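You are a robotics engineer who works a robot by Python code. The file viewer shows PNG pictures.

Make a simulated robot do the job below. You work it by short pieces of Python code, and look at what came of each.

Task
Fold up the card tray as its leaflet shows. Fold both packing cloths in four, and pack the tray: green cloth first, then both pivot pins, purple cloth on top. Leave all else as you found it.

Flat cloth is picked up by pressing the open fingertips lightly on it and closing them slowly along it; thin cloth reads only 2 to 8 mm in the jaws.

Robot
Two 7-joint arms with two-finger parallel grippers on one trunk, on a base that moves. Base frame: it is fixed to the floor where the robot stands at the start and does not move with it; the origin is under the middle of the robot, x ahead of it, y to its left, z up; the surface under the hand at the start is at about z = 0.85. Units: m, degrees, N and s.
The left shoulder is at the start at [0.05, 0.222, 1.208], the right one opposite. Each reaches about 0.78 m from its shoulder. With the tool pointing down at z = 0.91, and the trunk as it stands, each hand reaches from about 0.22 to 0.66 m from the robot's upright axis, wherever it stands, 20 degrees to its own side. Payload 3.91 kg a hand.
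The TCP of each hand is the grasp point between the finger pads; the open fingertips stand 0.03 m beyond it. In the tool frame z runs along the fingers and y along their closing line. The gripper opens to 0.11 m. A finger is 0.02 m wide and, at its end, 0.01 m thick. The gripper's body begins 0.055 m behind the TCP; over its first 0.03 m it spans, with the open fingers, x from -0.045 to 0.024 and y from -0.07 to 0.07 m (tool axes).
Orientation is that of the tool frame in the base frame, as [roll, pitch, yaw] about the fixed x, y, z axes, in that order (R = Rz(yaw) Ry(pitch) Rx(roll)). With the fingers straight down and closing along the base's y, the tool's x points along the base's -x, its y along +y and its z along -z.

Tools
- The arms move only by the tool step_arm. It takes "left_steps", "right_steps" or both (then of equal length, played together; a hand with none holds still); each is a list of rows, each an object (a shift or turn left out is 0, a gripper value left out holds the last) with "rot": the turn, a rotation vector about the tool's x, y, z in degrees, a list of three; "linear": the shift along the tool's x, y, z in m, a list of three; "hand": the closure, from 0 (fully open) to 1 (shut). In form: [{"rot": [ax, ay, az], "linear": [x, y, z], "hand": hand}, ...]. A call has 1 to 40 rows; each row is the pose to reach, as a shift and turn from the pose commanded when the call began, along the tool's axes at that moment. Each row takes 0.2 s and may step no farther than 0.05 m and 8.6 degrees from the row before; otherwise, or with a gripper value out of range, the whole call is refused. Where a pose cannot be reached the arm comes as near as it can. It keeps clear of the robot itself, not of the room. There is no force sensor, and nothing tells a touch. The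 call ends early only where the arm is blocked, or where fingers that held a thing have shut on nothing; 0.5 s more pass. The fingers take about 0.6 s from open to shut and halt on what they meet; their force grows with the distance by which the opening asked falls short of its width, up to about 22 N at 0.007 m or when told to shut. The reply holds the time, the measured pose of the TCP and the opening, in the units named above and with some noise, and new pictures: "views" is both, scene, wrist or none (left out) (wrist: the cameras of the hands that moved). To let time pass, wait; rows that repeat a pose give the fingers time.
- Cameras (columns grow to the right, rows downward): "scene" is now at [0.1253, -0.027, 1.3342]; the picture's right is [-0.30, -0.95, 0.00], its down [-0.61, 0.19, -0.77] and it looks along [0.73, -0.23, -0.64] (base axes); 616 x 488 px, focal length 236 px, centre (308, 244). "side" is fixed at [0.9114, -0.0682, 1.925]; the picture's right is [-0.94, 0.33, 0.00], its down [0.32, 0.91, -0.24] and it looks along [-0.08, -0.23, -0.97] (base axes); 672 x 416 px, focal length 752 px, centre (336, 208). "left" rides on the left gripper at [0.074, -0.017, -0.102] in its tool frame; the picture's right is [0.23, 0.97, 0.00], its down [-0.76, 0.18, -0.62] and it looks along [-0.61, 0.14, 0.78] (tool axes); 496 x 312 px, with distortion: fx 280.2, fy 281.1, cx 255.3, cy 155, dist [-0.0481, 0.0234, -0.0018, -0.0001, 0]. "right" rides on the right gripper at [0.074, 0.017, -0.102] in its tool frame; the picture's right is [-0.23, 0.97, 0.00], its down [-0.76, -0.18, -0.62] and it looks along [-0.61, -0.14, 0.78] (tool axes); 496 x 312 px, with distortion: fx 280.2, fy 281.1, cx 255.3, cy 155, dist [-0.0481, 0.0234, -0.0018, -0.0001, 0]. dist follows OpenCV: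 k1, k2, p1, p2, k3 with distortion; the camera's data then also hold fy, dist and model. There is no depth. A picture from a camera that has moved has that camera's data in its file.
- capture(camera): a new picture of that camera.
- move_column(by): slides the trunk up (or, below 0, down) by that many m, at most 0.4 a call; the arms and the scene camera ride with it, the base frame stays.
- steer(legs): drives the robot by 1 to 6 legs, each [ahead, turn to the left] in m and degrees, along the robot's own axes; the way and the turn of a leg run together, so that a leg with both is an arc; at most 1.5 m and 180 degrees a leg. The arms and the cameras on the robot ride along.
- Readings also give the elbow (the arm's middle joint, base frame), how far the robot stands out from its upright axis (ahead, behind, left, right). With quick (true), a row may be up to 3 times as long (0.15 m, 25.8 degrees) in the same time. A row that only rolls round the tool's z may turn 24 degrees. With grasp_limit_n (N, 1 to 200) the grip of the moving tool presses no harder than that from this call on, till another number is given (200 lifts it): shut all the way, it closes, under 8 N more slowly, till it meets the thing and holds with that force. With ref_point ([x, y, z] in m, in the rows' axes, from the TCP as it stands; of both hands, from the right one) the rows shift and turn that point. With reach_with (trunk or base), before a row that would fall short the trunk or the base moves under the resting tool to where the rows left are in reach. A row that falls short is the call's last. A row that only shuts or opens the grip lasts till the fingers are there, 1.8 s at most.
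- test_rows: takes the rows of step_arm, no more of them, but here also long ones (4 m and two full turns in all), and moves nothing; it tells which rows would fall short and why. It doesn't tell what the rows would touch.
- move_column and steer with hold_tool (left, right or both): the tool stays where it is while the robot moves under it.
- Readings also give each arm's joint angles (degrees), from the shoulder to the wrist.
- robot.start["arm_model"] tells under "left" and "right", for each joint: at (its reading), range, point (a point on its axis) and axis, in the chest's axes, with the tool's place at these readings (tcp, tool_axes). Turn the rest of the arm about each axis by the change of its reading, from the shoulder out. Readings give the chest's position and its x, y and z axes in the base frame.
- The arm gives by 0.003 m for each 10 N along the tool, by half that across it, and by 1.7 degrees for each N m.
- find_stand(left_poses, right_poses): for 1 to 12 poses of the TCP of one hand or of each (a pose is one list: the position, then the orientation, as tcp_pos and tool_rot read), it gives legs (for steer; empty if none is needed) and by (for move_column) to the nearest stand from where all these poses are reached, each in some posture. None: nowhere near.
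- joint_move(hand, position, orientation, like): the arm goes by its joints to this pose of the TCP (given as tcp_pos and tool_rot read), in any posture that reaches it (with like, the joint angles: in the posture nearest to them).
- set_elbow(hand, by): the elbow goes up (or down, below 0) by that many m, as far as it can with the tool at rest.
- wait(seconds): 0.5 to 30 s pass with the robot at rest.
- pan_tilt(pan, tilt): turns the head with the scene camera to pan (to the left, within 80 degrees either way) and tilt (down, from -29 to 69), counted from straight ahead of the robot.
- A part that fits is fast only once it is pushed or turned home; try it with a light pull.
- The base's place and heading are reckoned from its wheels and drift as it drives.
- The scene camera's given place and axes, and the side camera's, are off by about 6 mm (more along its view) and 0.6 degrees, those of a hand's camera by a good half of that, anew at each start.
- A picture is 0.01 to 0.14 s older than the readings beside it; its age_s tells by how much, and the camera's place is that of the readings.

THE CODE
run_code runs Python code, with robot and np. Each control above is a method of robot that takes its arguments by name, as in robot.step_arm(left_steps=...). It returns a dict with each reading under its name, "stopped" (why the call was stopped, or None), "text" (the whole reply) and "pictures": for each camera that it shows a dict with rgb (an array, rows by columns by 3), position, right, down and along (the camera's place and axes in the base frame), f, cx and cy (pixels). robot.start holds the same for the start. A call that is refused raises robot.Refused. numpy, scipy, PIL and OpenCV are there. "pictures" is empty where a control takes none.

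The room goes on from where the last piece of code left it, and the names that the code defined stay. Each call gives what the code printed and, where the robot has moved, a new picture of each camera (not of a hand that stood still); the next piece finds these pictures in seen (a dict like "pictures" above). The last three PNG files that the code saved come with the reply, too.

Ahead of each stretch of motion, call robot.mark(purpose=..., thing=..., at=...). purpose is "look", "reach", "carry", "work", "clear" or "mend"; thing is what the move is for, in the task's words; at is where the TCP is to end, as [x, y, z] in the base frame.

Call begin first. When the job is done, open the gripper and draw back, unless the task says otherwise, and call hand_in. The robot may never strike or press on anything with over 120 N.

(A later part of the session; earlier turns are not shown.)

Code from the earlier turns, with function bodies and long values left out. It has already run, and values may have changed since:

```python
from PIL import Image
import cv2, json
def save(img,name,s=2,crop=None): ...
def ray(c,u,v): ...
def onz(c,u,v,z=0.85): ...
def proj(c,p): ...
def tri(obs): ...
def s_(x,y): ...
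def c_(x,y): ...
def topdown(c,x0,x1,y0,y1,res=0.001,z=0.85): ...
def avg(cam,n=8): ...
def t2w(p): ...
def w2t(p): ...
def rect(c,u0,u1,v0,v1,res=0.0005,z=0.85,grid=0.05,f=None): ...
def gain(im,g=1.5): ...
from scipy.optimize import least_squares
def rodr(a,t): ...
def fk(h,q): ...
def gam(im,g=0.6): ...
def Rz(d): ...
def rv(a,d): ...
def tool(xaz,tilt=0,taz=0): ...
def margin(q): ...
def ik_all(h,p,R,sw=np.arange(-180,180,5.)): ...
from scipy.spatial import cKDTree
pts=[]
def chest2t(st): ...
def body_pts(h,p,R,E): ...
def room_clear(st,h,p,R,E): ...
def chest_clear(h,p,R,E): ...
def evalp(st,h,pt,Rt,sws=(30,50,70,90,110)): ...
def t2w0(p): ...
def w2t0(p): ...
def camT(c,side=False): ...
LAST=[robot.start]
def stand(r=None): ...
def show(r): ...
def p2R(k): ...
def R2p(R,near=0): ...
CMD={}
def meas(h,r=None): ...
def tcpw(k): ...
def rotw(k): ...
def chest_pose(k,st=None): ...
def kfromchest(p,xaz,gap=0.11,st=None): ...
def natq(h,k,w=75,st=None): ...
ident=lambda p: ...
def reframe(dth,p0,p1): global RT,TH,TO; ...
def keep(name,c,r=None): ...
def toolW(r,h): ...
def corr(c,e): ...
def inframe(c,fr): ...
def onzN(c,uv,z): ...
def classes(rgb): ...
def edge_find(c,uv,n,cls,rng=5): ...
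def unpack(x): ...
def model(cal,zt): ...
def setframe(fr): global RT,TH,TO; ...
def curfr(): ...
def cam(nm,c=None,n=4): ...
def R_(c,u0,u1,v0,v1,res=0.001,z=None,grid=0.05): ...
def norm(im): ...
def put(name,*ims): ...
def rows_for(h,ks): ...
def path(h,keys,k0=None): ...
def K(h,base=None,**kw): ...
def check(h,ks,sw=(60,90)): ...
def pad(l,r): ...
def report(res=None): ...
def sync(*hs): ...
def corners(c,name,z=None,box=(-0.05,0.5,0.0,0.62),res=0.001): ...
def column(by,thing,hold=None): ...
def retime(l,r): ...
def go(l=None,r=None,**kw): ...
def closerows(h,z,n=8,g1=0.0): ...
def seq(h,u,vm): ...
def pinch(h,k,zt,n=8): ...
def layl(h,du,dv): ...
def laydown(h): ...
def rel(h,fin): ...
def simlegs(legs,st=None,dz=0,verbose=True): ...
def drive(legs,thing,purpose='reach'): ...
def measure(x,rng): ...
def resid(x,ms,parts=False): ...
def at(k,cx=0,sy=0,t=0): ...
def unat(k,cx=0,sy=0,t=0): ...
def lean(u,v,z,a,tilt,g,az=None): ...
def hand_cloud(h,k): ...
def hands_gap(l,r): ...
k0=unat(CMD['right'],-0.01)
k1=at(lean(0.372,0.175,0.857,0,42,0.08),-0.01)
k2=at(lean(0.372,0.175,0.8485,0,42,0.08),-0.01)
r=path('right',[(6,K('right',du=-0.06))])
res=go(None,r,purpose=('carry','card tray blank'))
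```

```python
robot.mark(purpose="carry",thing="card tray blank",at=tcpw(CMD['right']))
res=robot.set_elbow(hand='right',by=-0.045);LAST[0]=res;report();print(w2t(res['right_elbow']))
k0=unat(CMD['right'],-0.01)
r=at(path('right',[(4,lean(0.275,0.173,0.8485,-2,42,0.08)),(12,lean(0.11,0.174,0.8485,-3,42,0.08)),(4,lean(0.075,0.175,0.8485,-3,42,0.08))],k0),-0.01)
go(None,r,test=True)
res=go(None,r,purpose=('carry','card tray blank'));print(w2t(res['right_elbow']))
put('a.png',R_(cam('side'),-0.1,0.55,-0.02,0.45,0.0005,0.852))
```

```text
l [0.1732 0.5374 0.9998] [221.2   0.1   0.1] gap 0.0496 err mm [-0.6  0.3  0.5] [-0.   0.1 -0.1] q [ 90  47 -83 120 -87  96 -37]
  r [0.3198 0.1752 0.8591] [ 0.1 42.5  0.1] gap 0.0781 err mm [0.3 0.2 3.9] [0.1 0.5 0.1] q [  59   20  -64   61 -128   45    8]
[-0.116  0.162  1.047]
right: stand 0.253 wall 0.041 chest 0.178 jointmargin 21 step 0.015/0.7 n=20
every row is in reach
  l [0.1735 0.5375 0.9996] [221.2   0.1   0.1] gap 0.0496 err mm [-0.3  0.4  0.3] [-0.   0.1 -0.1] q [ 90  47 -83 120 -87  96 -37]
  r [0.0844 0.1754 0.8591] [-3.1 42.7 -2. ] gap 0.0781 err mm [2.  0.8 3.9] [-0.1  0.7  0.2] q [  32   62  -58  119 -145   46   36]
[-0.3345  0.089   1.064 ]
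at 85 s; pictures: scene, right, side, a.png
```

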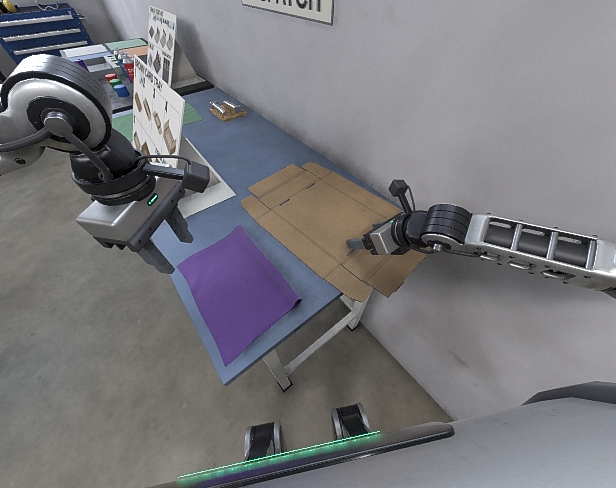

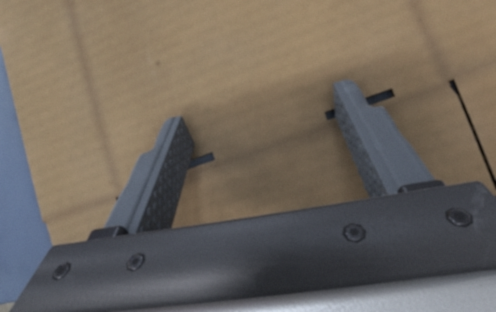

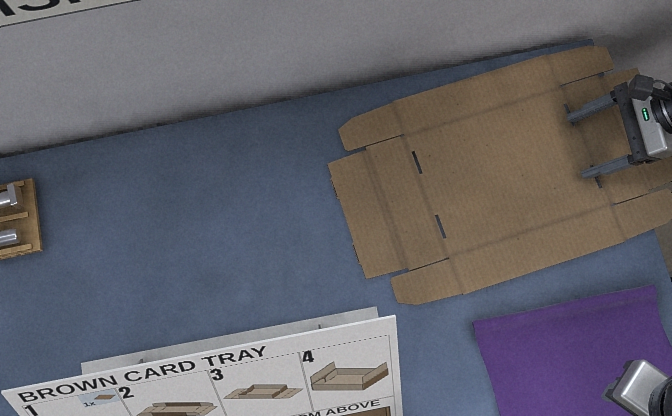

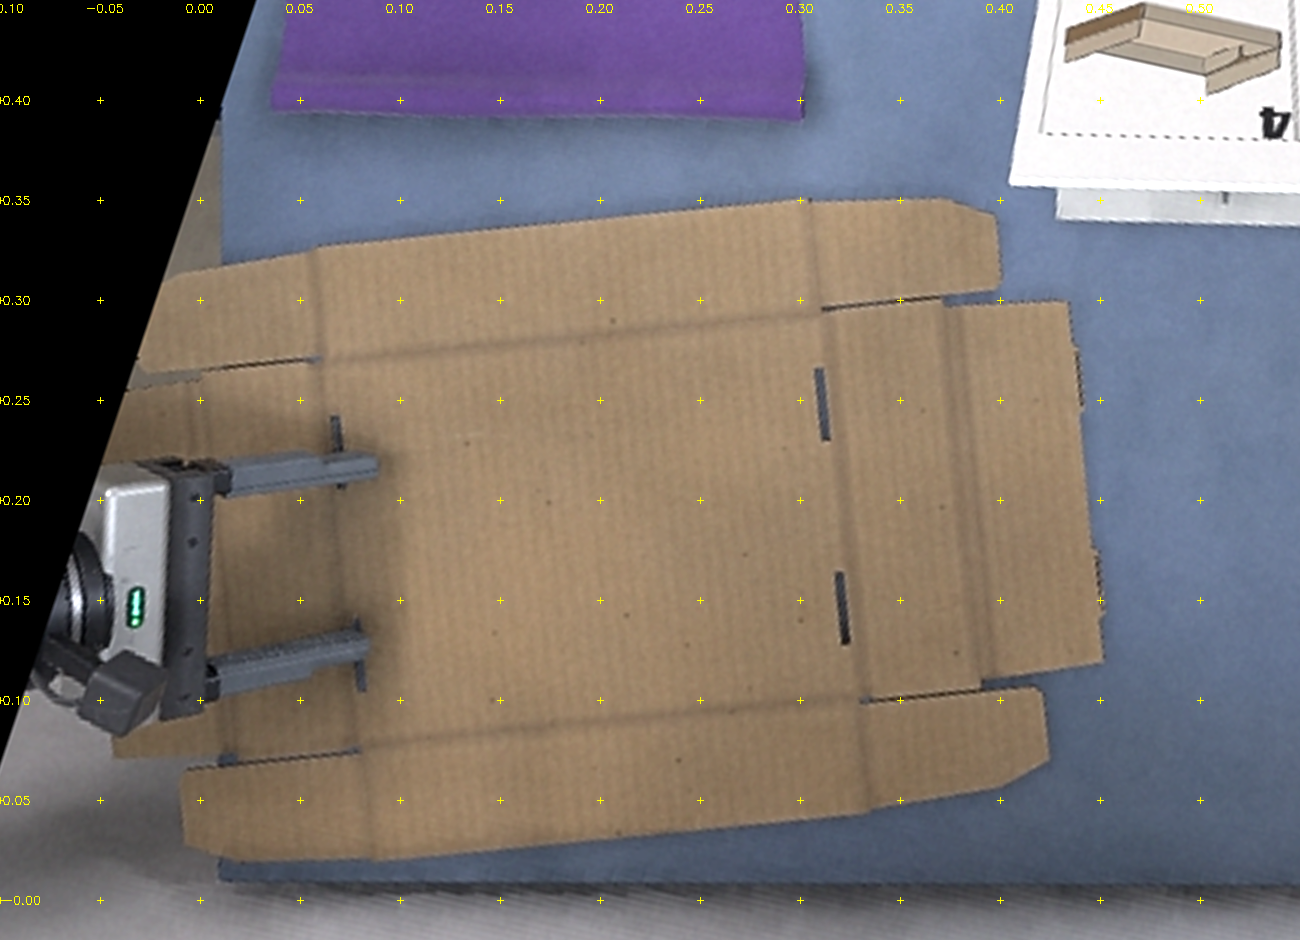

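```python
TB,TA,TE,TH_,TO_,TS,TI,ZC=0.0965,0.1285,0.125,0.058,0.0585,0.0065,0.0555,0.851
TRAY=dict(u=0.196,v=0.186,yaw=5.7,w={1:0,-1:0},e={(1,1):0,(1,-1):0,(-1,1):0,(-1,-1):0},o={1:[0,0,0],-1:[0,0,0]})
def T2(p,T=None):
    T=T or TRAY;return np.array(p,float)@Rz(T['yaw']).T+[T['u'],T['v'],ZC]
def T2inv(p,T=None):
    T=T or TRAY;return (np.array(p,float)-[T['u'],T['v'],ZC])@Rz(T['yaw'])
cs=lambda d:(np.cos(np.radians(d)),np.sin(np.radians(d)))
def panels(T=None):
    T=T or TRAY;Pn={'base':np.array([[-TA,-TB,0],[TA,-TB,0],[TA,TB,0],[-TA,TB,0]])}
    for sb in(1,-1):
        c,s=cs(T['w'][sb]);d=np.array([0,sb*c,s]);n=np.array([0,-sb*s,c]);o=np.array([0,sb*TB,0]);ax=np.array([1.,0,0])
        Pn['w',sb]=np.array([o-TE*ax,o-TE*ax+TH_*d,o+TE*ax+TH_*d,o+TE*ax])
        for sa in(1,-1):
            c2,s2=cs(T['e'][sa,sb]);e=sa*ax*c2+n*s2;o2=o+sa*TE*ax
            Pn['e',sa,sb]=np.array([o2+e*x+d*y for x,y in[(0,.0035),(0,.0565),(.069,.0525),(.092,.040),(.092,.0075),(.089,.004)]])
    for sa in(1,-1):
        o=np.array([sa*TA,0,0]);ang=0;b=np.array([0,1.,0])
        for nm,L,w0,w1,t in zip('osi',(TO_,TS,TI),(.098,.094,.094),(.098,.094,.0905),T['o'][sa]):
            ang+=t;c,s=cs(ang);d=np.array([sa*c,0,s]);Pn[nm,sa]=np.array([o-w0*b,o+L*d-w1*b,o+L*d+w1*b,o+w0*b]);o=o+L*d
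        for sb in(1,-1): Pn['slot',sa,sb]=np.array([[sa*.1193,sb*.033,.001],[sa*.1243,sb*.033,.001],[sa*.1243,sb*.0695,.001],[sa*.1193,sb*.0695,.001]])
    return {k:T2(v,T) for k,v in Pn.items()}
def overlay(c,T=None,s=3,box=None,g=0.8,extra=None):
    H,W=c['rgb'].shape[:2];Pn=panels(T)
    if box is None:
        uv=proj(c,np.vstack(list(Pn.values())));box=(int(max(0,uv[:,0].min()-15)),int(max(0,uv[:,1].min()-15)),int(min(W,uv[:,0].max()+15)),int(min(H,uv[:,1].max()+15)))
    im=np.ascontiguousarray(cv2.resize(gam(c['rgb'][box[1]:box[3],box[0]:box[2]],g),None,fx=s,fy=s,interpolation=cv2.INTER_CUBIC))
    for k,v in Pn.items():
        col={'b':(255,255,0),'w':(0,255,0),'e':(0,255,255),'o':(255,0,0),'s':(255,255,0),'i':(255,0,255)}[k[0][0]]
        for a,b in zip(v,np.roll(v,-1,0)):
            n=max(2,int(np.linalg.norm(a-b)/0.004));Q=a+(b-a)*np.linspace(0,1,n)[:,None];d=Q-c['position'];Q=Q[d@c['along']>0.55*np.linalg.norm(d,axis=1)]
            if len(Q):
                for p in (proj(c,Q)-box[:2]+.5)*s-.5: cv2.circle(im,(int(round(p[0]*4)),int(round(p[1]*4))),4,col,-1,cv2.LINE_AA,2)
    return im
def flat_edges(T):
    """outer edges of the panels that still lie flat: points, outward normals (tray frame)"""
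    E=[]
    for sb in(1,-1):
        if T['w'][sb]==0:
            E.append(((-.12,sb*(TB+TH_)),(.12,sb*(TB+TH_)),(0,sb)))
            for sa in(1,-1):
                E.append(((sa*.217,sb*(TB+.011)),(sa*.217,sb*(TB+.037)),(sa,0)))
    for sa in(1,-1):
        if T['o'][sa][0]==0:
            for b0,b1 in[(-.028,.028),(.074,.087),(-.087,-.074)]: E.append(((sa*.249,b0),(sa*.249,b1),(sa,0)))
            for sb in(1,-1): E.append(((sa*.221,sb*.0923),(sa*.245,sb*.0908),(0,sb)))
    Q=[];N=[]
    for a,b,n in E:
        a,b=np.array(a),np.array(b)
        for t in np.linspace(0,1,max(2,int(np.linalg.norm(a-b)/0.006))): Q.append([*(a+(b-a)*t),0]);N.append([*n,0])
    return np.array(Q),np.array(N,float)
def fit_flat(cams,T=None,rngs=(6,4,2.5)):
    T=dict(T or TRAY);Q,N=flat_edges(T);x=np.array([T['u'],T['v'],T['yaw']]);x0=x.copy()
    def pts_(x,c):
        t=dict(T,u=x[0],v=x[1],yaw=x[2]);A=T2(Q,t);n=N@Rz(x[2]).T
        A[:,2]+=np.where(((c['position']-A)*n).sum(1)>0,-0.001,0.001);return A,n
    for rng in rngs:
        ms=[]
        for c in cams:
            A,n3=pts_(x,c);uv=proj(c,A);tg=proj(c,A+0.001*np.cross(n3,[0,0,1]))-uv;tg/=np.linalg.norm(tg,axis=1)[:,None];n=np.stack([tg[:,1],-tg[:,0]],1)
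            n*=np.sign(((proj(c,A+0.001*n3)-uv)*n).sum(1))[:,None];o,ok=edge_find(c,uv,n,['card']*len(A),rng)
            d=A-c['position'];ok&=d@c['along']>0.55*np.linalg.norm(d,axis=1);ms.append((ok,uv+o[:,None]*n,n))
        f=lambda x:np.concatenate([(((proj(c,pts_(x,c)[0])-uv)*n).sum(1))[ok] for c,(ok,uv,n) in zip(cams,ms)]+[(x-x0)*[30,30,0.1]])
        s=least_squares(f,x,loss='soft_l1',f_scale=0.4,x_scale=[.001,.001,.3]);x=s.x
    print('fit',np.round(x,4),'n',[int(m[0].sum()) for m in ms],'rms',round(float(np.sqrt(np.mean(s.fun**2))),2));return dict(T,u=x[0],v=x[1],yaw=x[2])
cS,cC=cam('side'),cam('scene')
fit_flat([cC]);TRAY=fit_flat([cS])
Image.fromarray(overlay(cS,s=4)).save('a.png');Image.fromarray(overlay(cC,s=6)).save('b.png')
def TK(a,b,z,az,g,ta=0,tb=0):
    """pose given in the tray's frame; z above the table"""
    p=T2([a,b,0]);t=Rz(TRAY['yaw'])@[ta,tb,0];return np.array([p[0],p[1],0.85+z,az+TRAY['yaw'],t[0],t[1],g])
for az,sy in[(0,-1),(180,1),(360,-1)]:
  for a in(-0.07,-0.04):
    ks=np.array([at(TK(a,b,z,az,g,0,-1.7),0,sy) for b,z,g in[(0.157,0,0.11),(0.135,0.04,0.10),(0.097,0.045,0.07),(0.07,0.035,0.04)]])
    print(az,a,check('left',ks),'hands',round(hands_gap(ks,None),3),natq('left',ks[0]).round(),natq('left',ks[-1]).round())
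```

```text
fit [0.1952 0.1846 5.84  ] n [84] rms 0.1
fit [0.195  0.1851 5.6128] n [109] rms 0.1
0 -0.07 left: stand 0.237 wall 0.173 chest 0.139 jointmargin 5 step 0.302/144.4 n=4 hands 0.009 [  71.   -5.  -86.   66. -110.   86.  105.] [  76.  -18.  -84.   45. -107.   86.   97.]
0 -0.04 left: stand 0.210 wall 0.176 chest 0.141 jointmargin 5 step 0.295/144.4 n=4 hands 0.035 [  71.   -4.  -85.   62. -110.   85.  100.] [  77.  -18.  -83.   39. -107.   85.   91.]
180 -0.07 left: stand 0.253 wall 0.174 chest 0.139 jointmargin 5 step 0.302/35.7 n=4 hands 0.01 [  71.   -5.  -86.   66. -110.   86.  -75.] [  76.  -18.  -84.   45. -107.   86.  -83.]
180 -0.04 left: stand 0.235 wall 0.177 chest 0.141 jointmargin 5 step 0.295/35.7 n=4 hands 0.01 [  71.   -4.  -85.   62. -110.   85.  -80.] [  77.  -18.  -83.   39. -107.   85.  -89.]
360 -0.07 left: stand 0.237 wall 0.173 chest 0.139 jointmargin 5 step 0.302/144.4 n=4 hands 0.009 [  71.   -5.  -86.   66. -110.   86.  105.] [  76.  -18.  -84.   45. -107.   86.   97.]
360 -0.04 left: stand 0.210 wall 0.176 chest 0.141 jointmargin 5 step 0.295/144.4 n=4 hands 0.035 [  71.   -4.  -85.   62. -110.   85.  100.] [  77.  -18.  -83.   39. -107.   85.   91.]
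at 85 s; pictures: a.png, b.png
```

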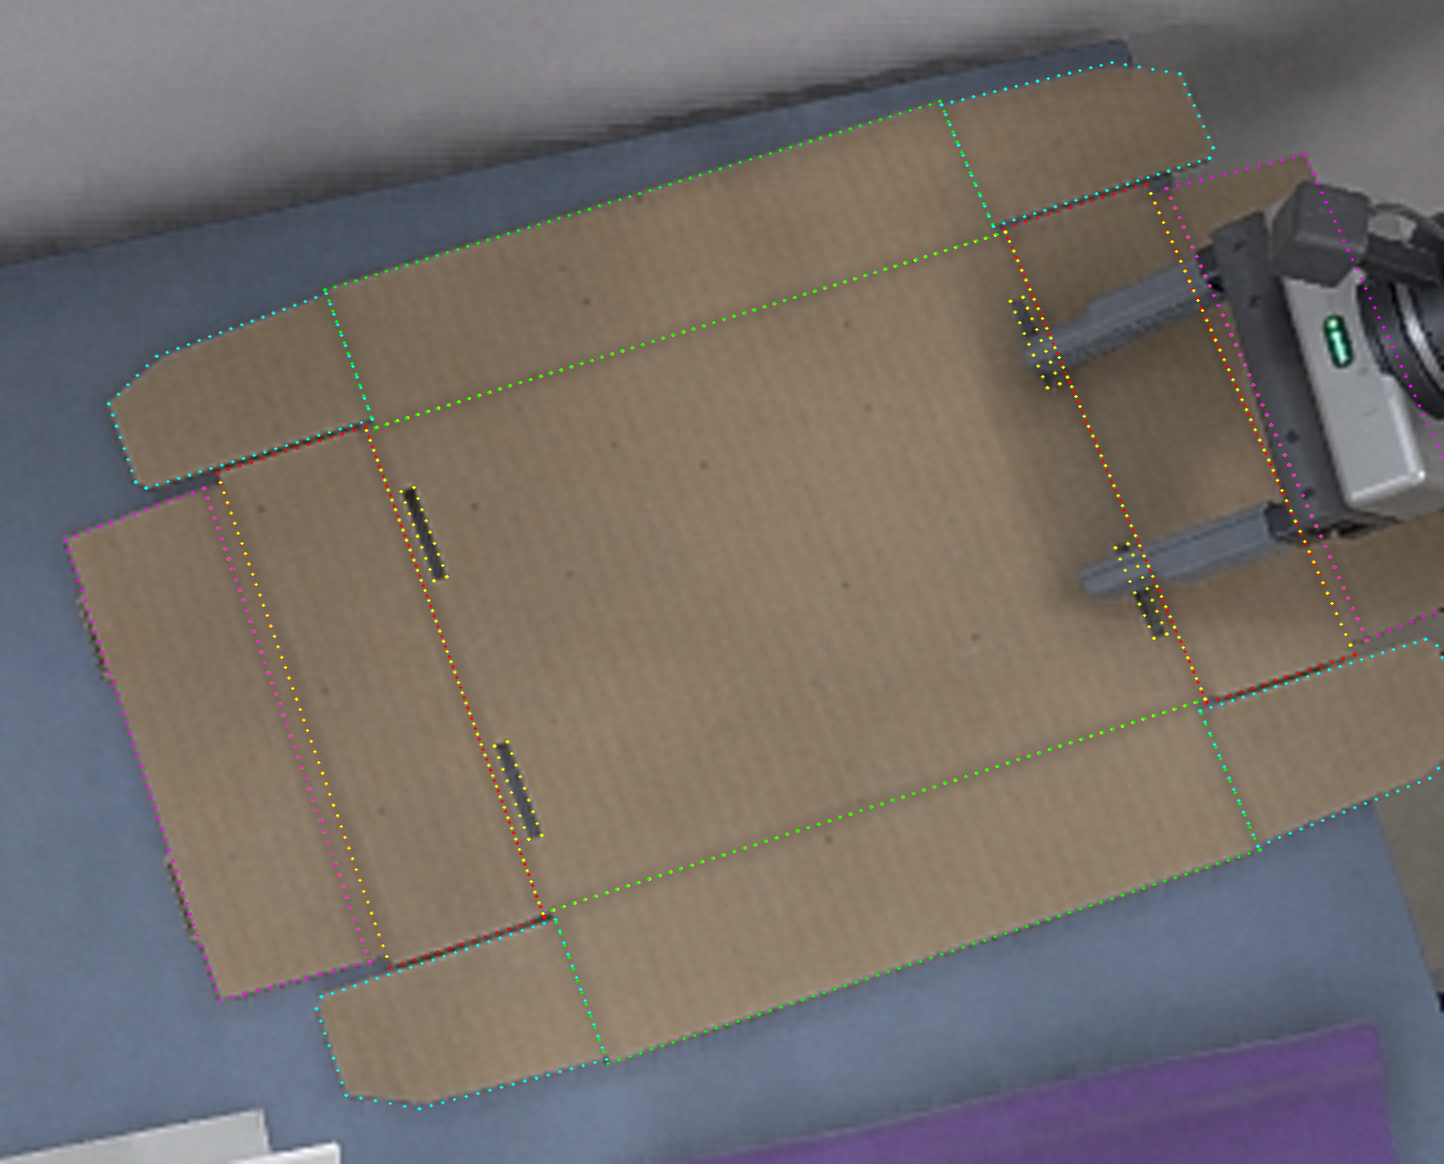

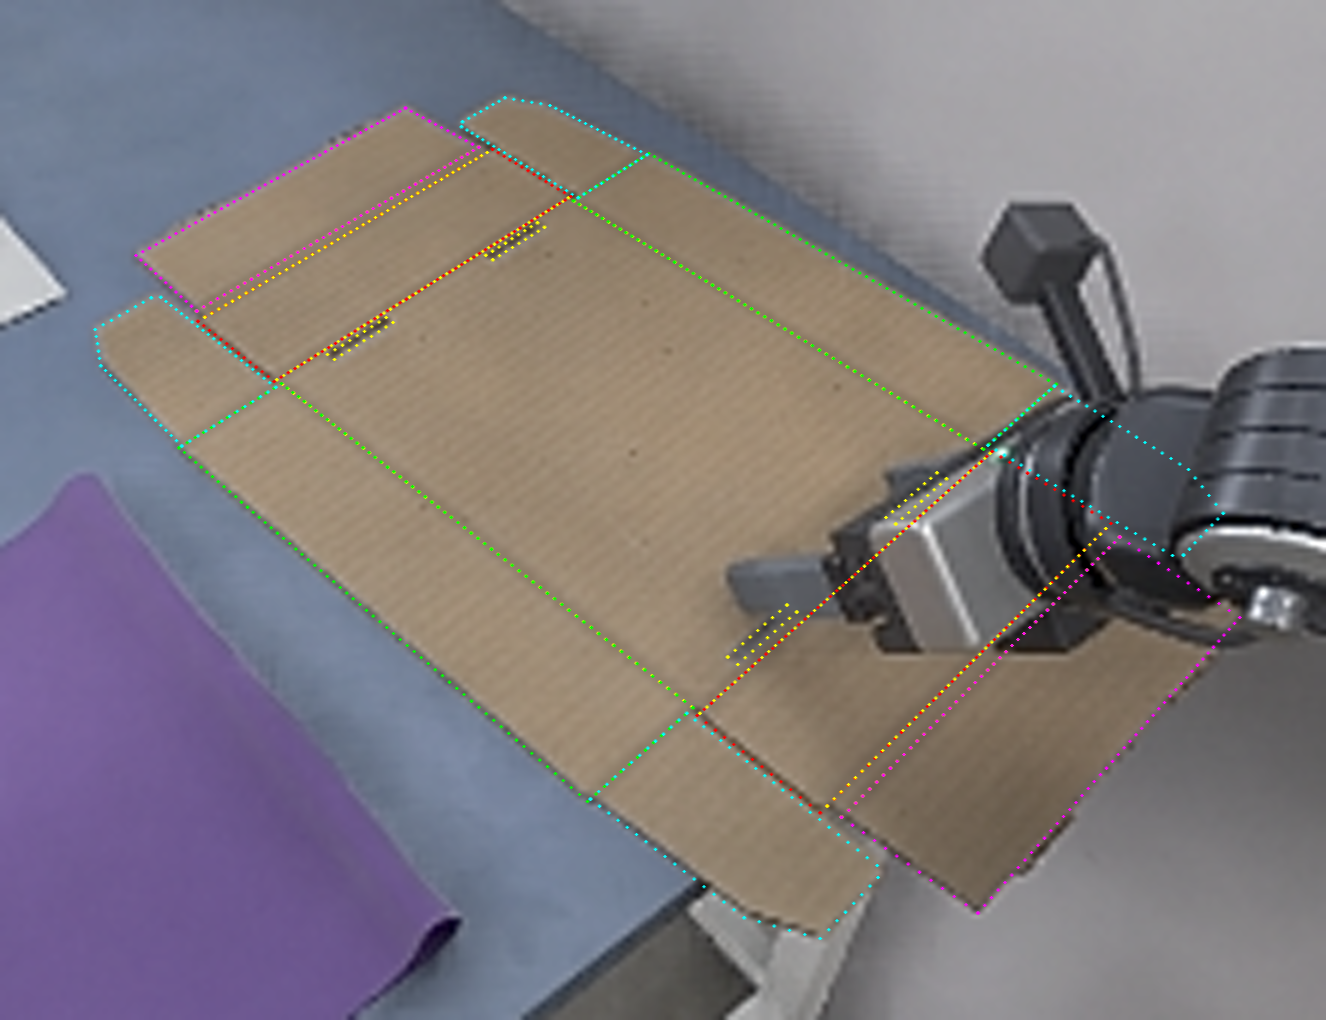

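```python
AL=-0.035
k1=at(TK(AL,0.1545+0.004,0.008,360,0.11,0,-1.7),0,-1)
l=path('left',[(8,K('left',u=0.175,v=0.39,z=0.94,a=310,g=0.09)),(5,K('left',k1,dz=0.03,dv=0.015,da=-8)),(4,k1)])
go(l,None,test=True);print(hands_gap(l,None))
res=go(l,None,purpose=('reach','card tray front wall'))
cL=cam('left');t=fit_flat([cL]);Image.fromarray(overlay(cL,s=3,box=(0,0,496,312))).save('a.png')
```

```text
left: stand 0.172 wall 0.230 chest 0.149 jointmargin 19 step 0.019/8.1 n=22
every row is in reach
0.05226064129604097
  l [0.1494 0.2853 0.8601] [365.5   0.2  -1.7] gap 0.1088 err mm [-0.6  0.6  0.5] [-0.1 -0.  -0. ] q [  76   -3  -91   63 -103   82  101]
  r [0.0843 0.1754 0.859 ] [-3.  42.7 -1.9] gap 0.0781 err mm [1.9 0.8 3.8] [-0.   0.7  0.3] q [  33   62  -58  119 -144   46   36]
fit [0.1949 0.1861 5.4041] n [18] rms 0.07
at 90 s; pictures: scene, left, side, a.png
```

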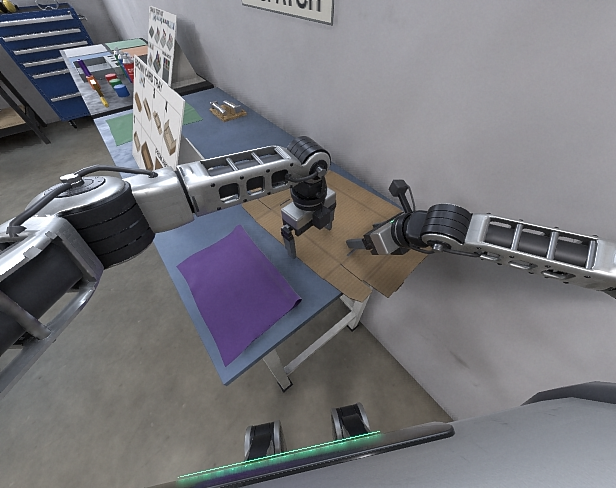

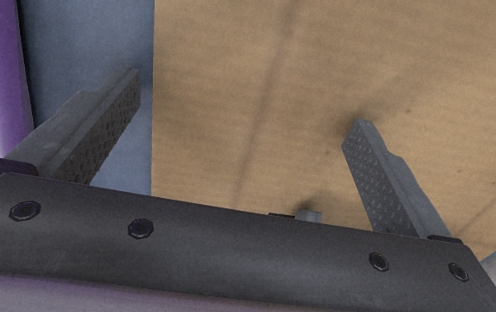

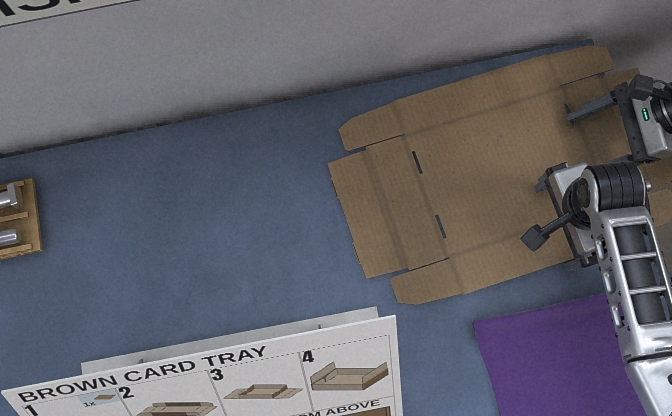

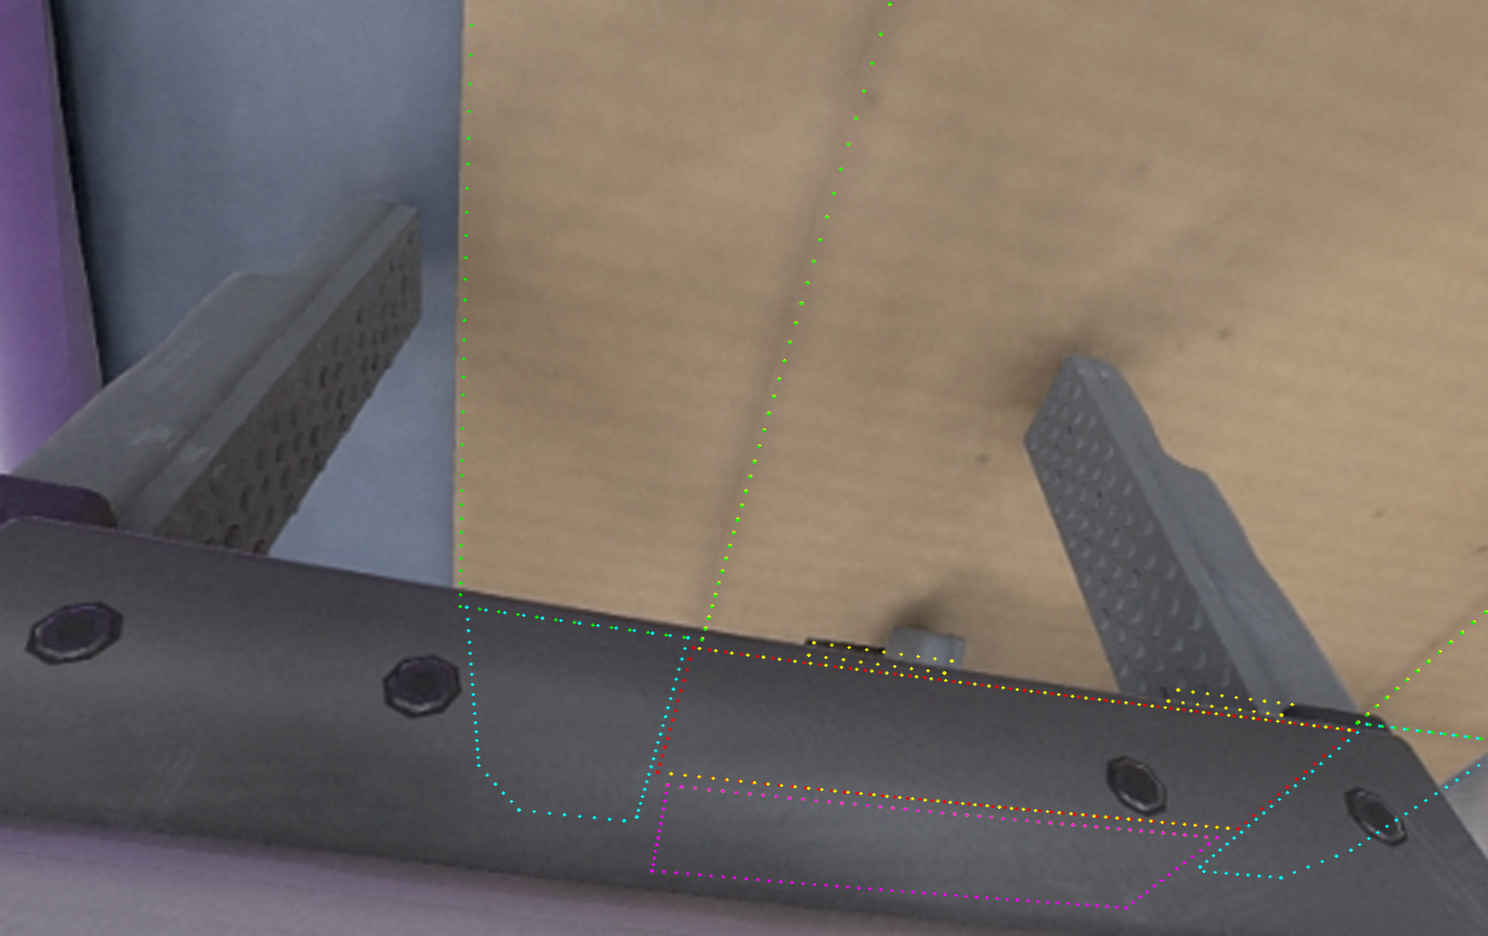

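```python
CMD['left'][:3]+=[-0.00055,0.0004,0.0005]
TRAY=dict(TRAY,v=TRAY['v']+0.0011)
k0=unat(CMD['left'],0,-1)
l=at(path('left',[(3,TK(AL,0.158,0.0,360,0.11,0,-1.7)),(3,TK(AL,0.1551-0.003,0.0,360,0.11,0,-1.7))],k0),0,-1)
res=go(l,None,purpose=('work','card tray front wall'))
cL=cam('left');t=fit_flat([cL]);print(T2inv(unat(meas('left'),0,-1)[:3],t));save(gam(cL['rgb'],0.8),'a.png',6,(60,30,220,170))
```

```text
l [0.1506 0.2805 0.8518] [365.4   0.3  -1.6] gap 0.1094 err mm [-0.   1.   0.2] [-0.2  0.1  0.1] q [  75   -4  -91   60 -103   81  100]
  r [0.0839 0.1752 0.8589] [-3.1 42.6 -2. ] gap 0.0781 err mm [1.4 0.6 3.7] [-0.1  0.6  0.2] q [  33   62  -58  119 -144   46   36]
fit [0.1951 0.1852 5.1911] n [14] rms 0.1
[-0.0359  0.1536 -0.0007]
at 91 s; pictures: scene, left, side, a.png
```

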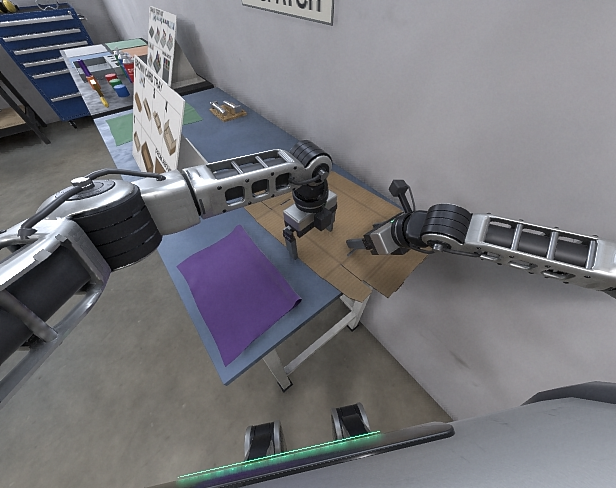

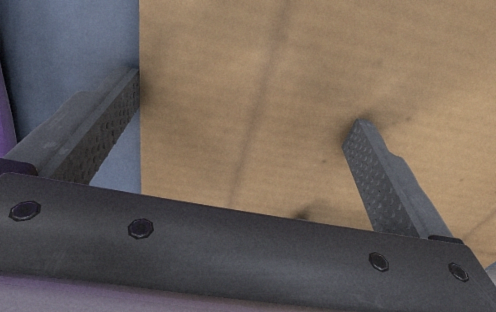

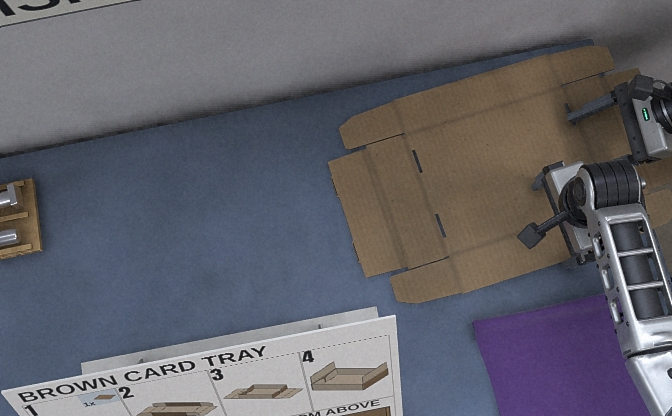

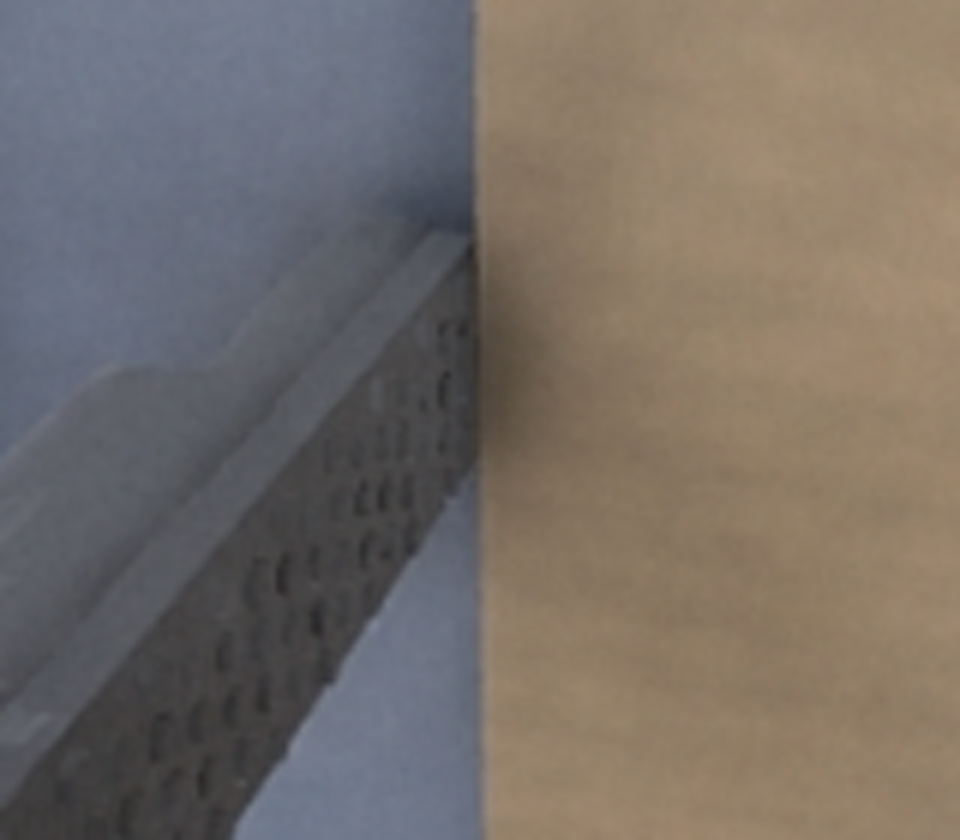

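```python
def wall_rows(a,sb,az,b0,phi_end,pre=(0.003,0.0055),g0=0.11):
    ks=[]
    for ph in[3,8,15,23,32,42,52,62]:
        d=np.interp(ph,[0,20,62],[pre[0],pre[1],pre[1]-0.001]);c,s=cs(ph);R=0.0585-d
        ks.append(TK(a,sb*(b0+R*c+0.0008*s),0.001+R*s-0.001*c,az,np.interp(ph,[0,32,62],[g0,g0,g0-0.01]),0,-sb*np.interp(ph,[0,25,62],[1.7,1.7,5])))
    phs=np.linspace(62,phi_end,int(np.ceil((phi_end-62)/12))+1)[1:]
    for ph in phs:
        z=np.interp(ph,[62,90,115,140],[0.048,0.044,0.038,0.028]);c,s=cs(ph)
        ks.append(TK(a,sb*(b0+0.001/s+(z-0.001)*c/s-np.interp(ph,[62,90],[0.002,0])),z,az,np.interp(ph,[62,115],[g0-0.01,0.06]),0,-sb*np.interp(ph,[62,115],[5,10])))
    return np.array(ks)
l=at(wall_rows(AL,1,360,0.0965,115),0,-1)
go(l,None,test=True);print(hands_gap(l,None))
res=go(l,None,purpose=('work','card tray front wall'))
```

```text
left: stand 0.204 wall 0.195 chest 0.147 jointmargin 15 step 0.009/1.0 n=13
every row is in reach
0.03871365009567987
  l [0.1554 0.2333 0.8931] [365.6   0.8 -10.1] gap 0.0598 err mm [ 0.2 -0.1 -0.1] [ 0.  -0.2 -0.1] q [  78   -7  -87   57 -103   77   98]
  r [0.0836 0.1749 0.8589] [-3.1 42.6 -2. ] gap 0.0781 err mm [1.2 0.3 3.7] [-0.1  0.6  0.2] q [  33   62  -58  119 -144   46   36]
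at 94 s; pictures: scene, left, side
```

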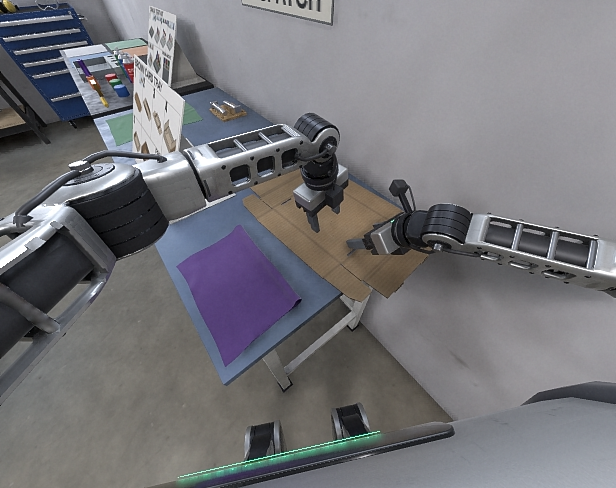

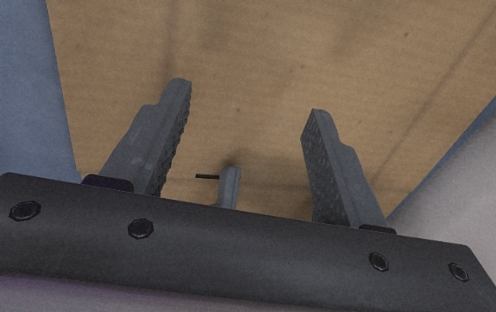

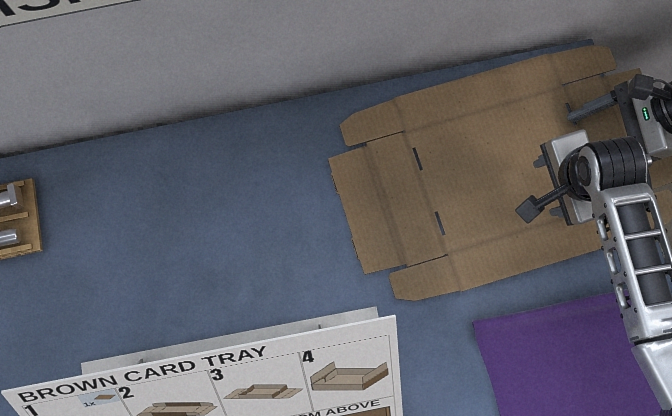

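```python
cS,cC,cL=cam('side'),cam('scene'),cam('left')
TRAY=dict(TRAY,yaw=4.5,v=0.183)
fit_flat([cC]);fit_flat([cL]);TRAY=fit_flat([cS])
Image.fromarray(overlay(cC,s=6)).save('b.png');Image.fromarray(overlay(cL,s=3,box=(0,0,496,312))).save('a.png')
cR=cam('right');Image.fromarray(overlay(cR,s=3,box=(0,0,496,312))).save('c.png')
```

```text
fit [0.1931 0.1813 4.7081] n [49] rms 0.13
fit [0.1948 0.1835 4.3561] n [24] rms 0.57
fit [0.1936 0.1823 4.5578] n [104] rms 0.1
at 94 s; pictures: b.png, a.png, c.png
```

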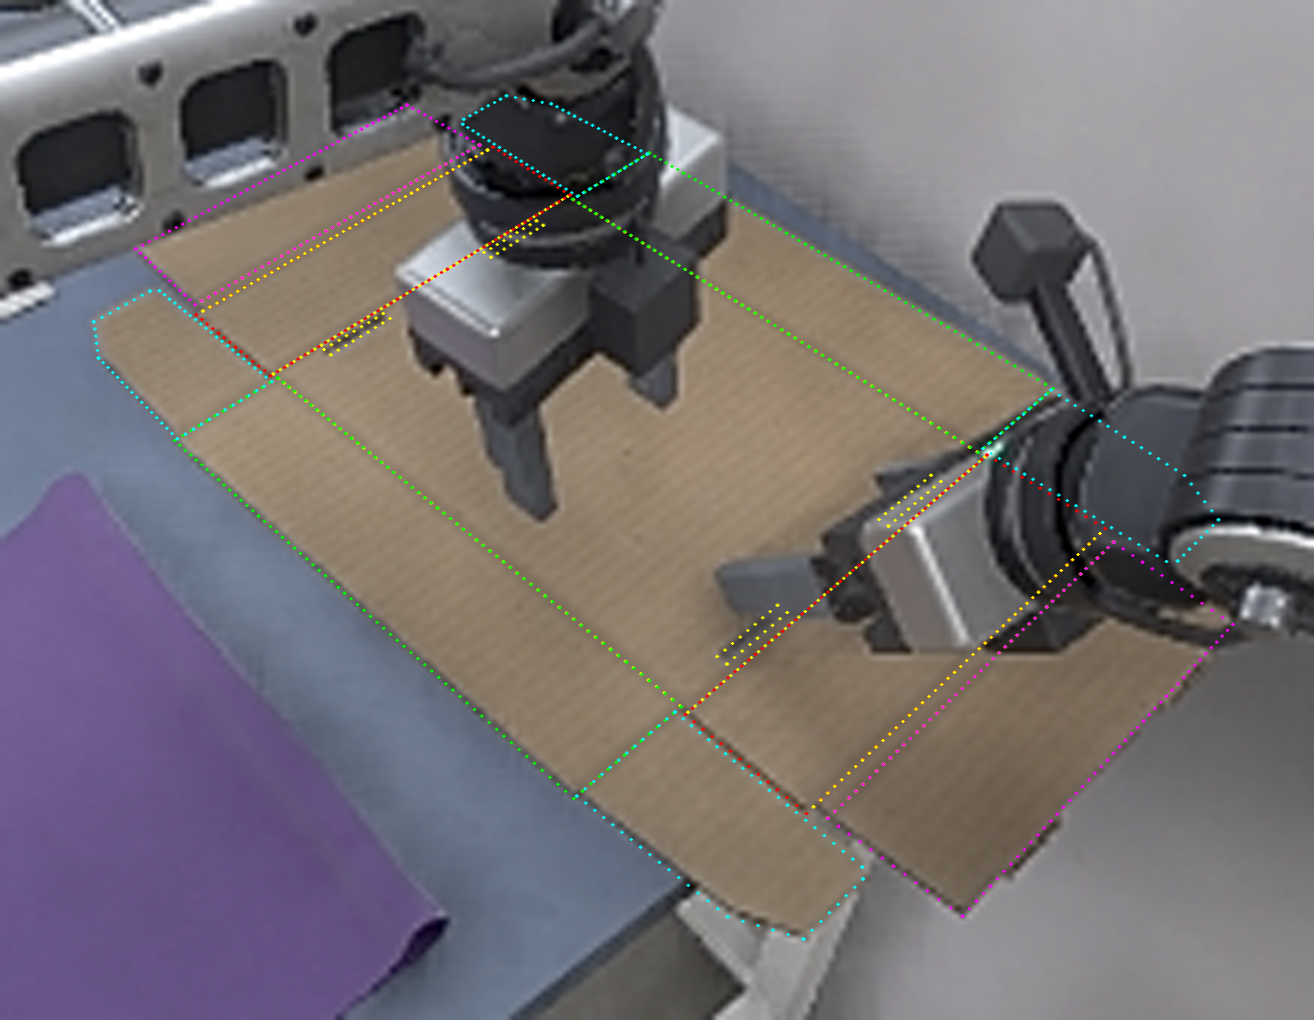

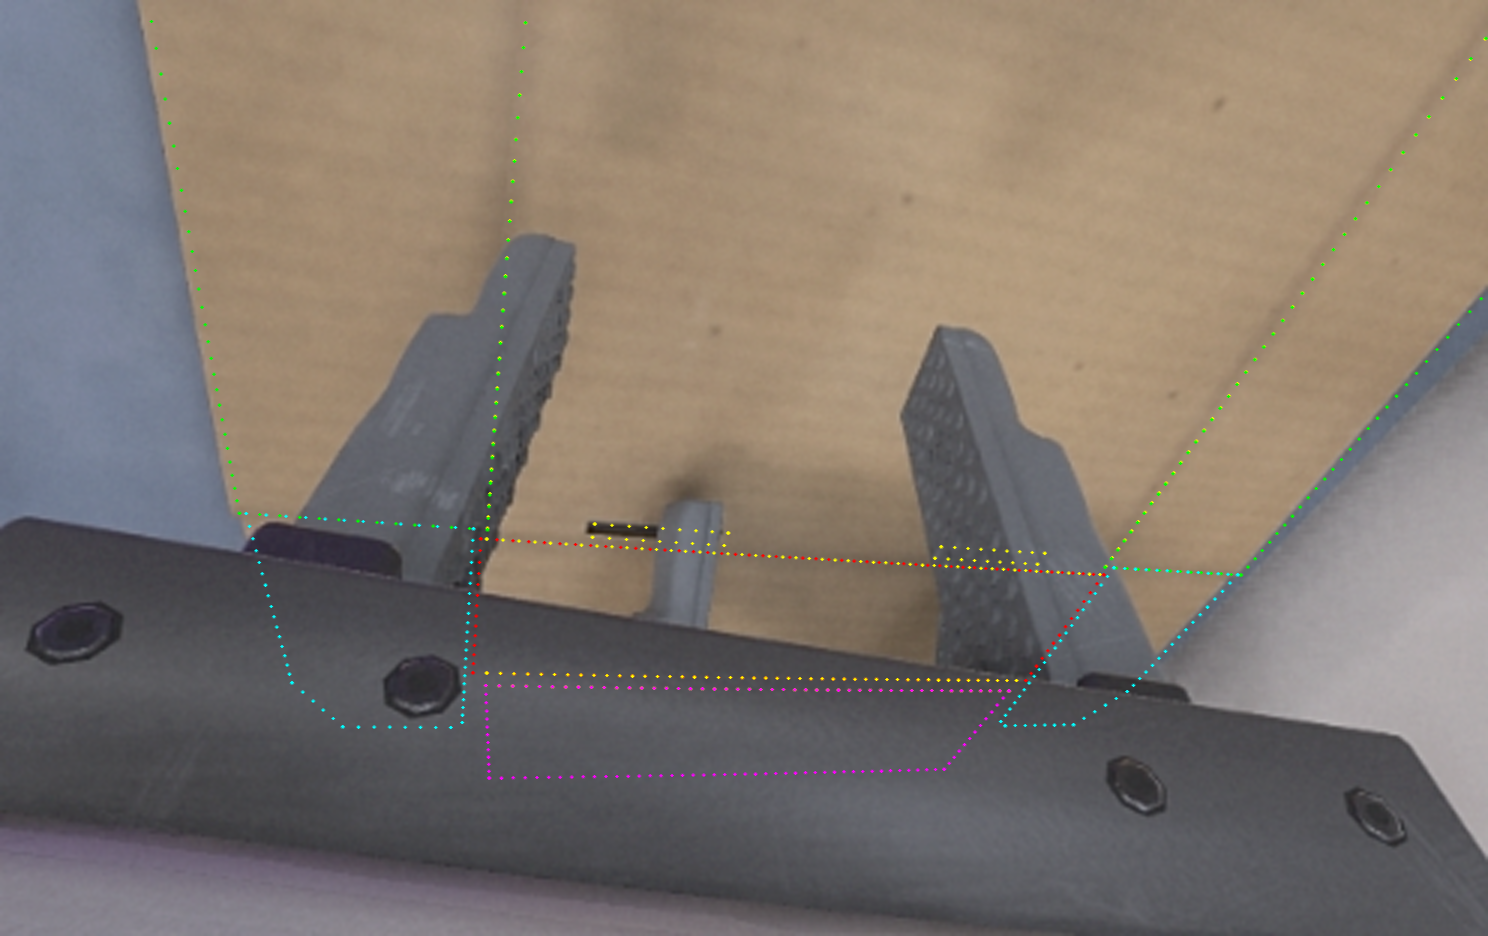

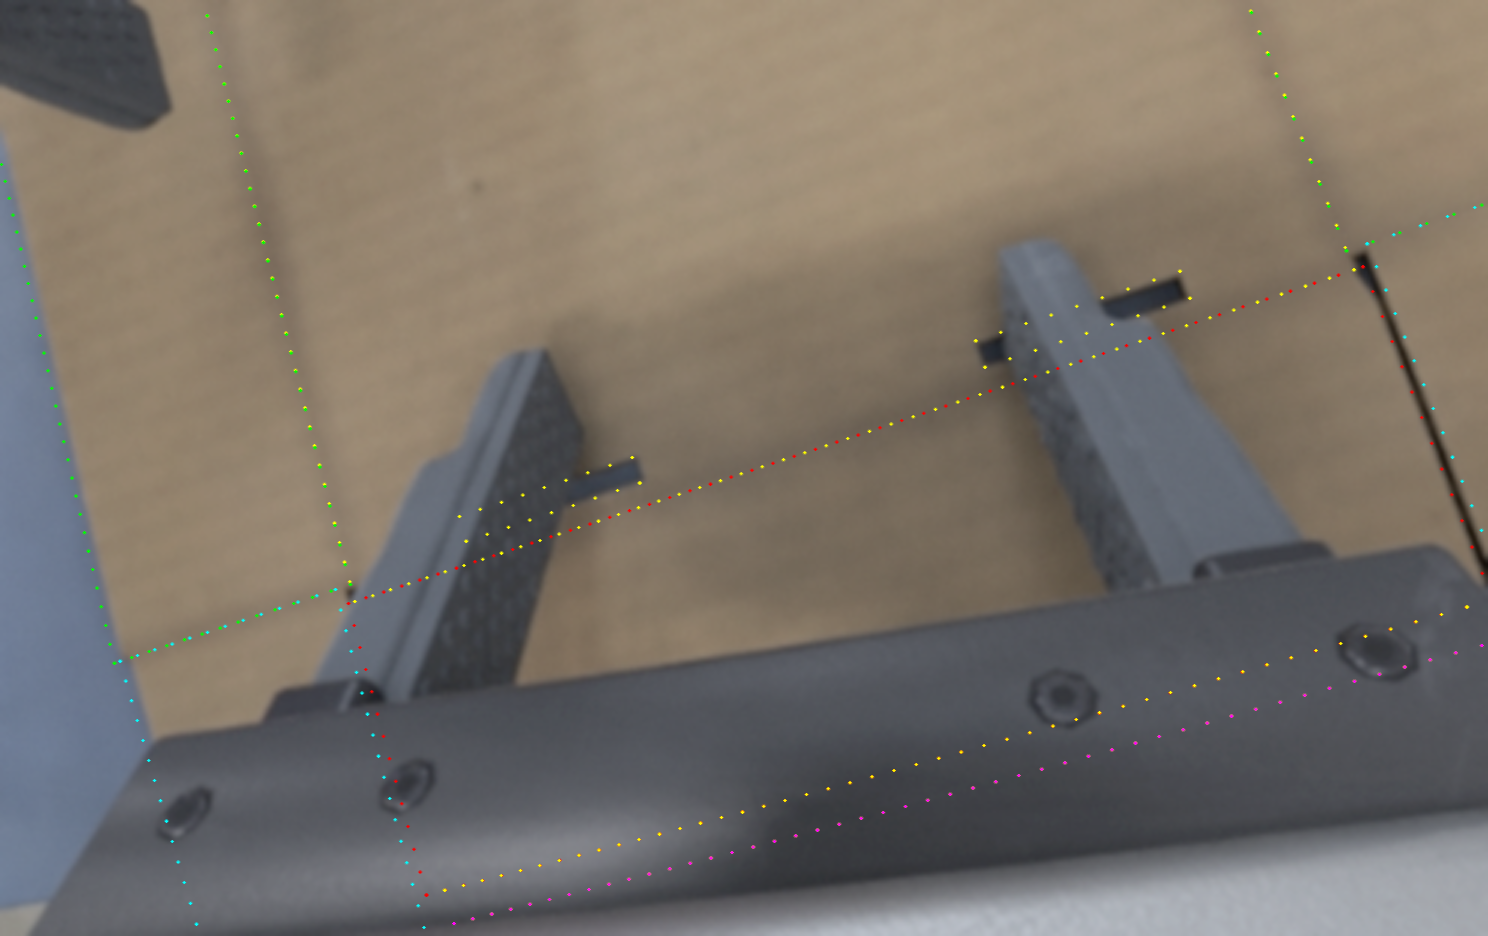

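```python
def edge_angle(c,sb=1,T=None,aa=np.arange(-0.12,0.121,0.008),guess=0,rng=5):
    T=T or TRAY;out=[]
    def pp(ph):
        cc,s=cs(ph);A=T2(np.stack([aa,np.full_like(aa,sb*(TB+TH_*cc)),np.full_like(aa,TH_*s)],1),T);n=Rz(T['yaw'])@[0,sb*cc,s];up=Rz(T['yaw'])@[0,-sb*s,cc]
        return A+up*np.where((c['position']-A)@n>0,-0.001,0.001)[:,None],n
    A,n3=pp(guess);uv=proj(c,A);tg=proj(c,A+0.001*Rz(T['yaw'])[:,0])-uv;tg/=np.linalg.norm(tg,axis=1)[:,None];n=np.stack([tg[:,1],-tg[:,0]],1)
    n*=np.sign(((proj(c,A+0.001*n3)-uv)*n).sum(1))[:,None];o,ok=edge_find(c,uv,n,['card']*len(A),rng)
    d=A-c['position'];ok&=d@c['along']>0.55*np.linalg.norm(d,axis=1)
    sens=((proj(c,pp(guess+1)[0])-uv)*n).sum(1)
    return ok.sum(),np.round(np.median(o[ok]),2),np.round(np.median(sens[ok]),2)
for nm,c in[('side',cS),('scene',cC),('left',cL),('right',cR)]: print(nm,edge_angle(c),edge_angle(c,-1))
ps=np.array([robot.capture(camera='left')['pictures']['left']['position'] for i in range(8)]);print(ps)
```

```text
side (np.int64(27), np.float64(0.03), np.float64(-0.05)) (np.int64(27), np.float64(0.02), np.float64(0.22))
numpy/_core/fromnumeric.py:3860: RuntimeWarning: Mean of empty slice.
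  return _methods._mean(a, axis=axis, dtype=dtype,
numpy/_core/_methods.py:144: RuntimeWarning: invalid value encountered in scalar divide
  ret = ret.dtype.type(ret / rcount)
scene (np.int64(31), np.float64(-0.35), np.float64(-0.16)) (np.int64(0), np.float64(nan), np.float64(nan))
left (np.int64(14), np.float64(2.51), np.float64(0.66)) (np.int64(0), np.float64(nan), np.float64(nan))
right (np.int64(10), np.float64(-3.78), np.float64(1.45)) (np.int64(0), np.float64(nan), np.float64(nan))
[[ 0.5737 -0.1867  1.0191]
 [ 0.5737 -0.1867  1.0191]
 [ 0.5737 -0.1867  1.0191]
 [ 0.5737 -0.1867  1.0191]
 [ 0.5737 -0.1867  1.0191]
 [ 0.5737 -0.1867  1.0191]
 [ 0.5737 -0.1867  1.0191]
 [ 0.5737 -0.1867  1.0191]]
at 94 s; pictures: none, as the robot has not moved
```

```python
h1=at(TK(-0.045,-0.045,0.010,0,0.06,8,0),-0.01);h2=at(TK(-0.045,-0.045,-0.0022,0,0.06,8,0),-0.01)
r=path('right',[(3,K('right',dz=0.018,du=0.012,tu=36)),(6,K('right',h1,dz=0.008,du=-0.01,tu=12)),(2,h1),(3,h2)])
lw=np.array([-0.005,0.385,0.90,360,0,-25,0.09])
l=path('left',[(4,K('left',dv=0.075,dz=0.025,tv=-14,g=0.07)),(10,lw)])
go(l,r,test=True);print(hands_gap(l,r))
res=go(l,r,purpose=('mend','card tray blank','r'));print(w2t(res['right_elbow']))
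```

```text
left: stand 0.178 wall 0.205 chest 0.078 jointmargin 16 step 0.027/1.6 n=14
right: stand 0.313 wall 0.036 chest 0.180 jointmargin 22 step 0.017/5.0 n=14
every row is in reach
0.03719619063977834
  l [-0.0052  0.3858  0.9   ] [359.8   0.  -24.9] gap 0.0896 err mm [-0.2  0.8 -0. ] [-0.2  0.   0.1] q [  69   19  -94  128 -130   77  139]
  r [0.1618 0.1348 0.8538] [4.5 8.  0.6] gap 0.0611 err mm [-0.3  0.1  4.6] [-0.  0. -0.] q [  62   33  -65   73 -115   83    2]
[-0.1568  0.118   1.074 ]
at 98 s; pictures: scene, right, left, side
```

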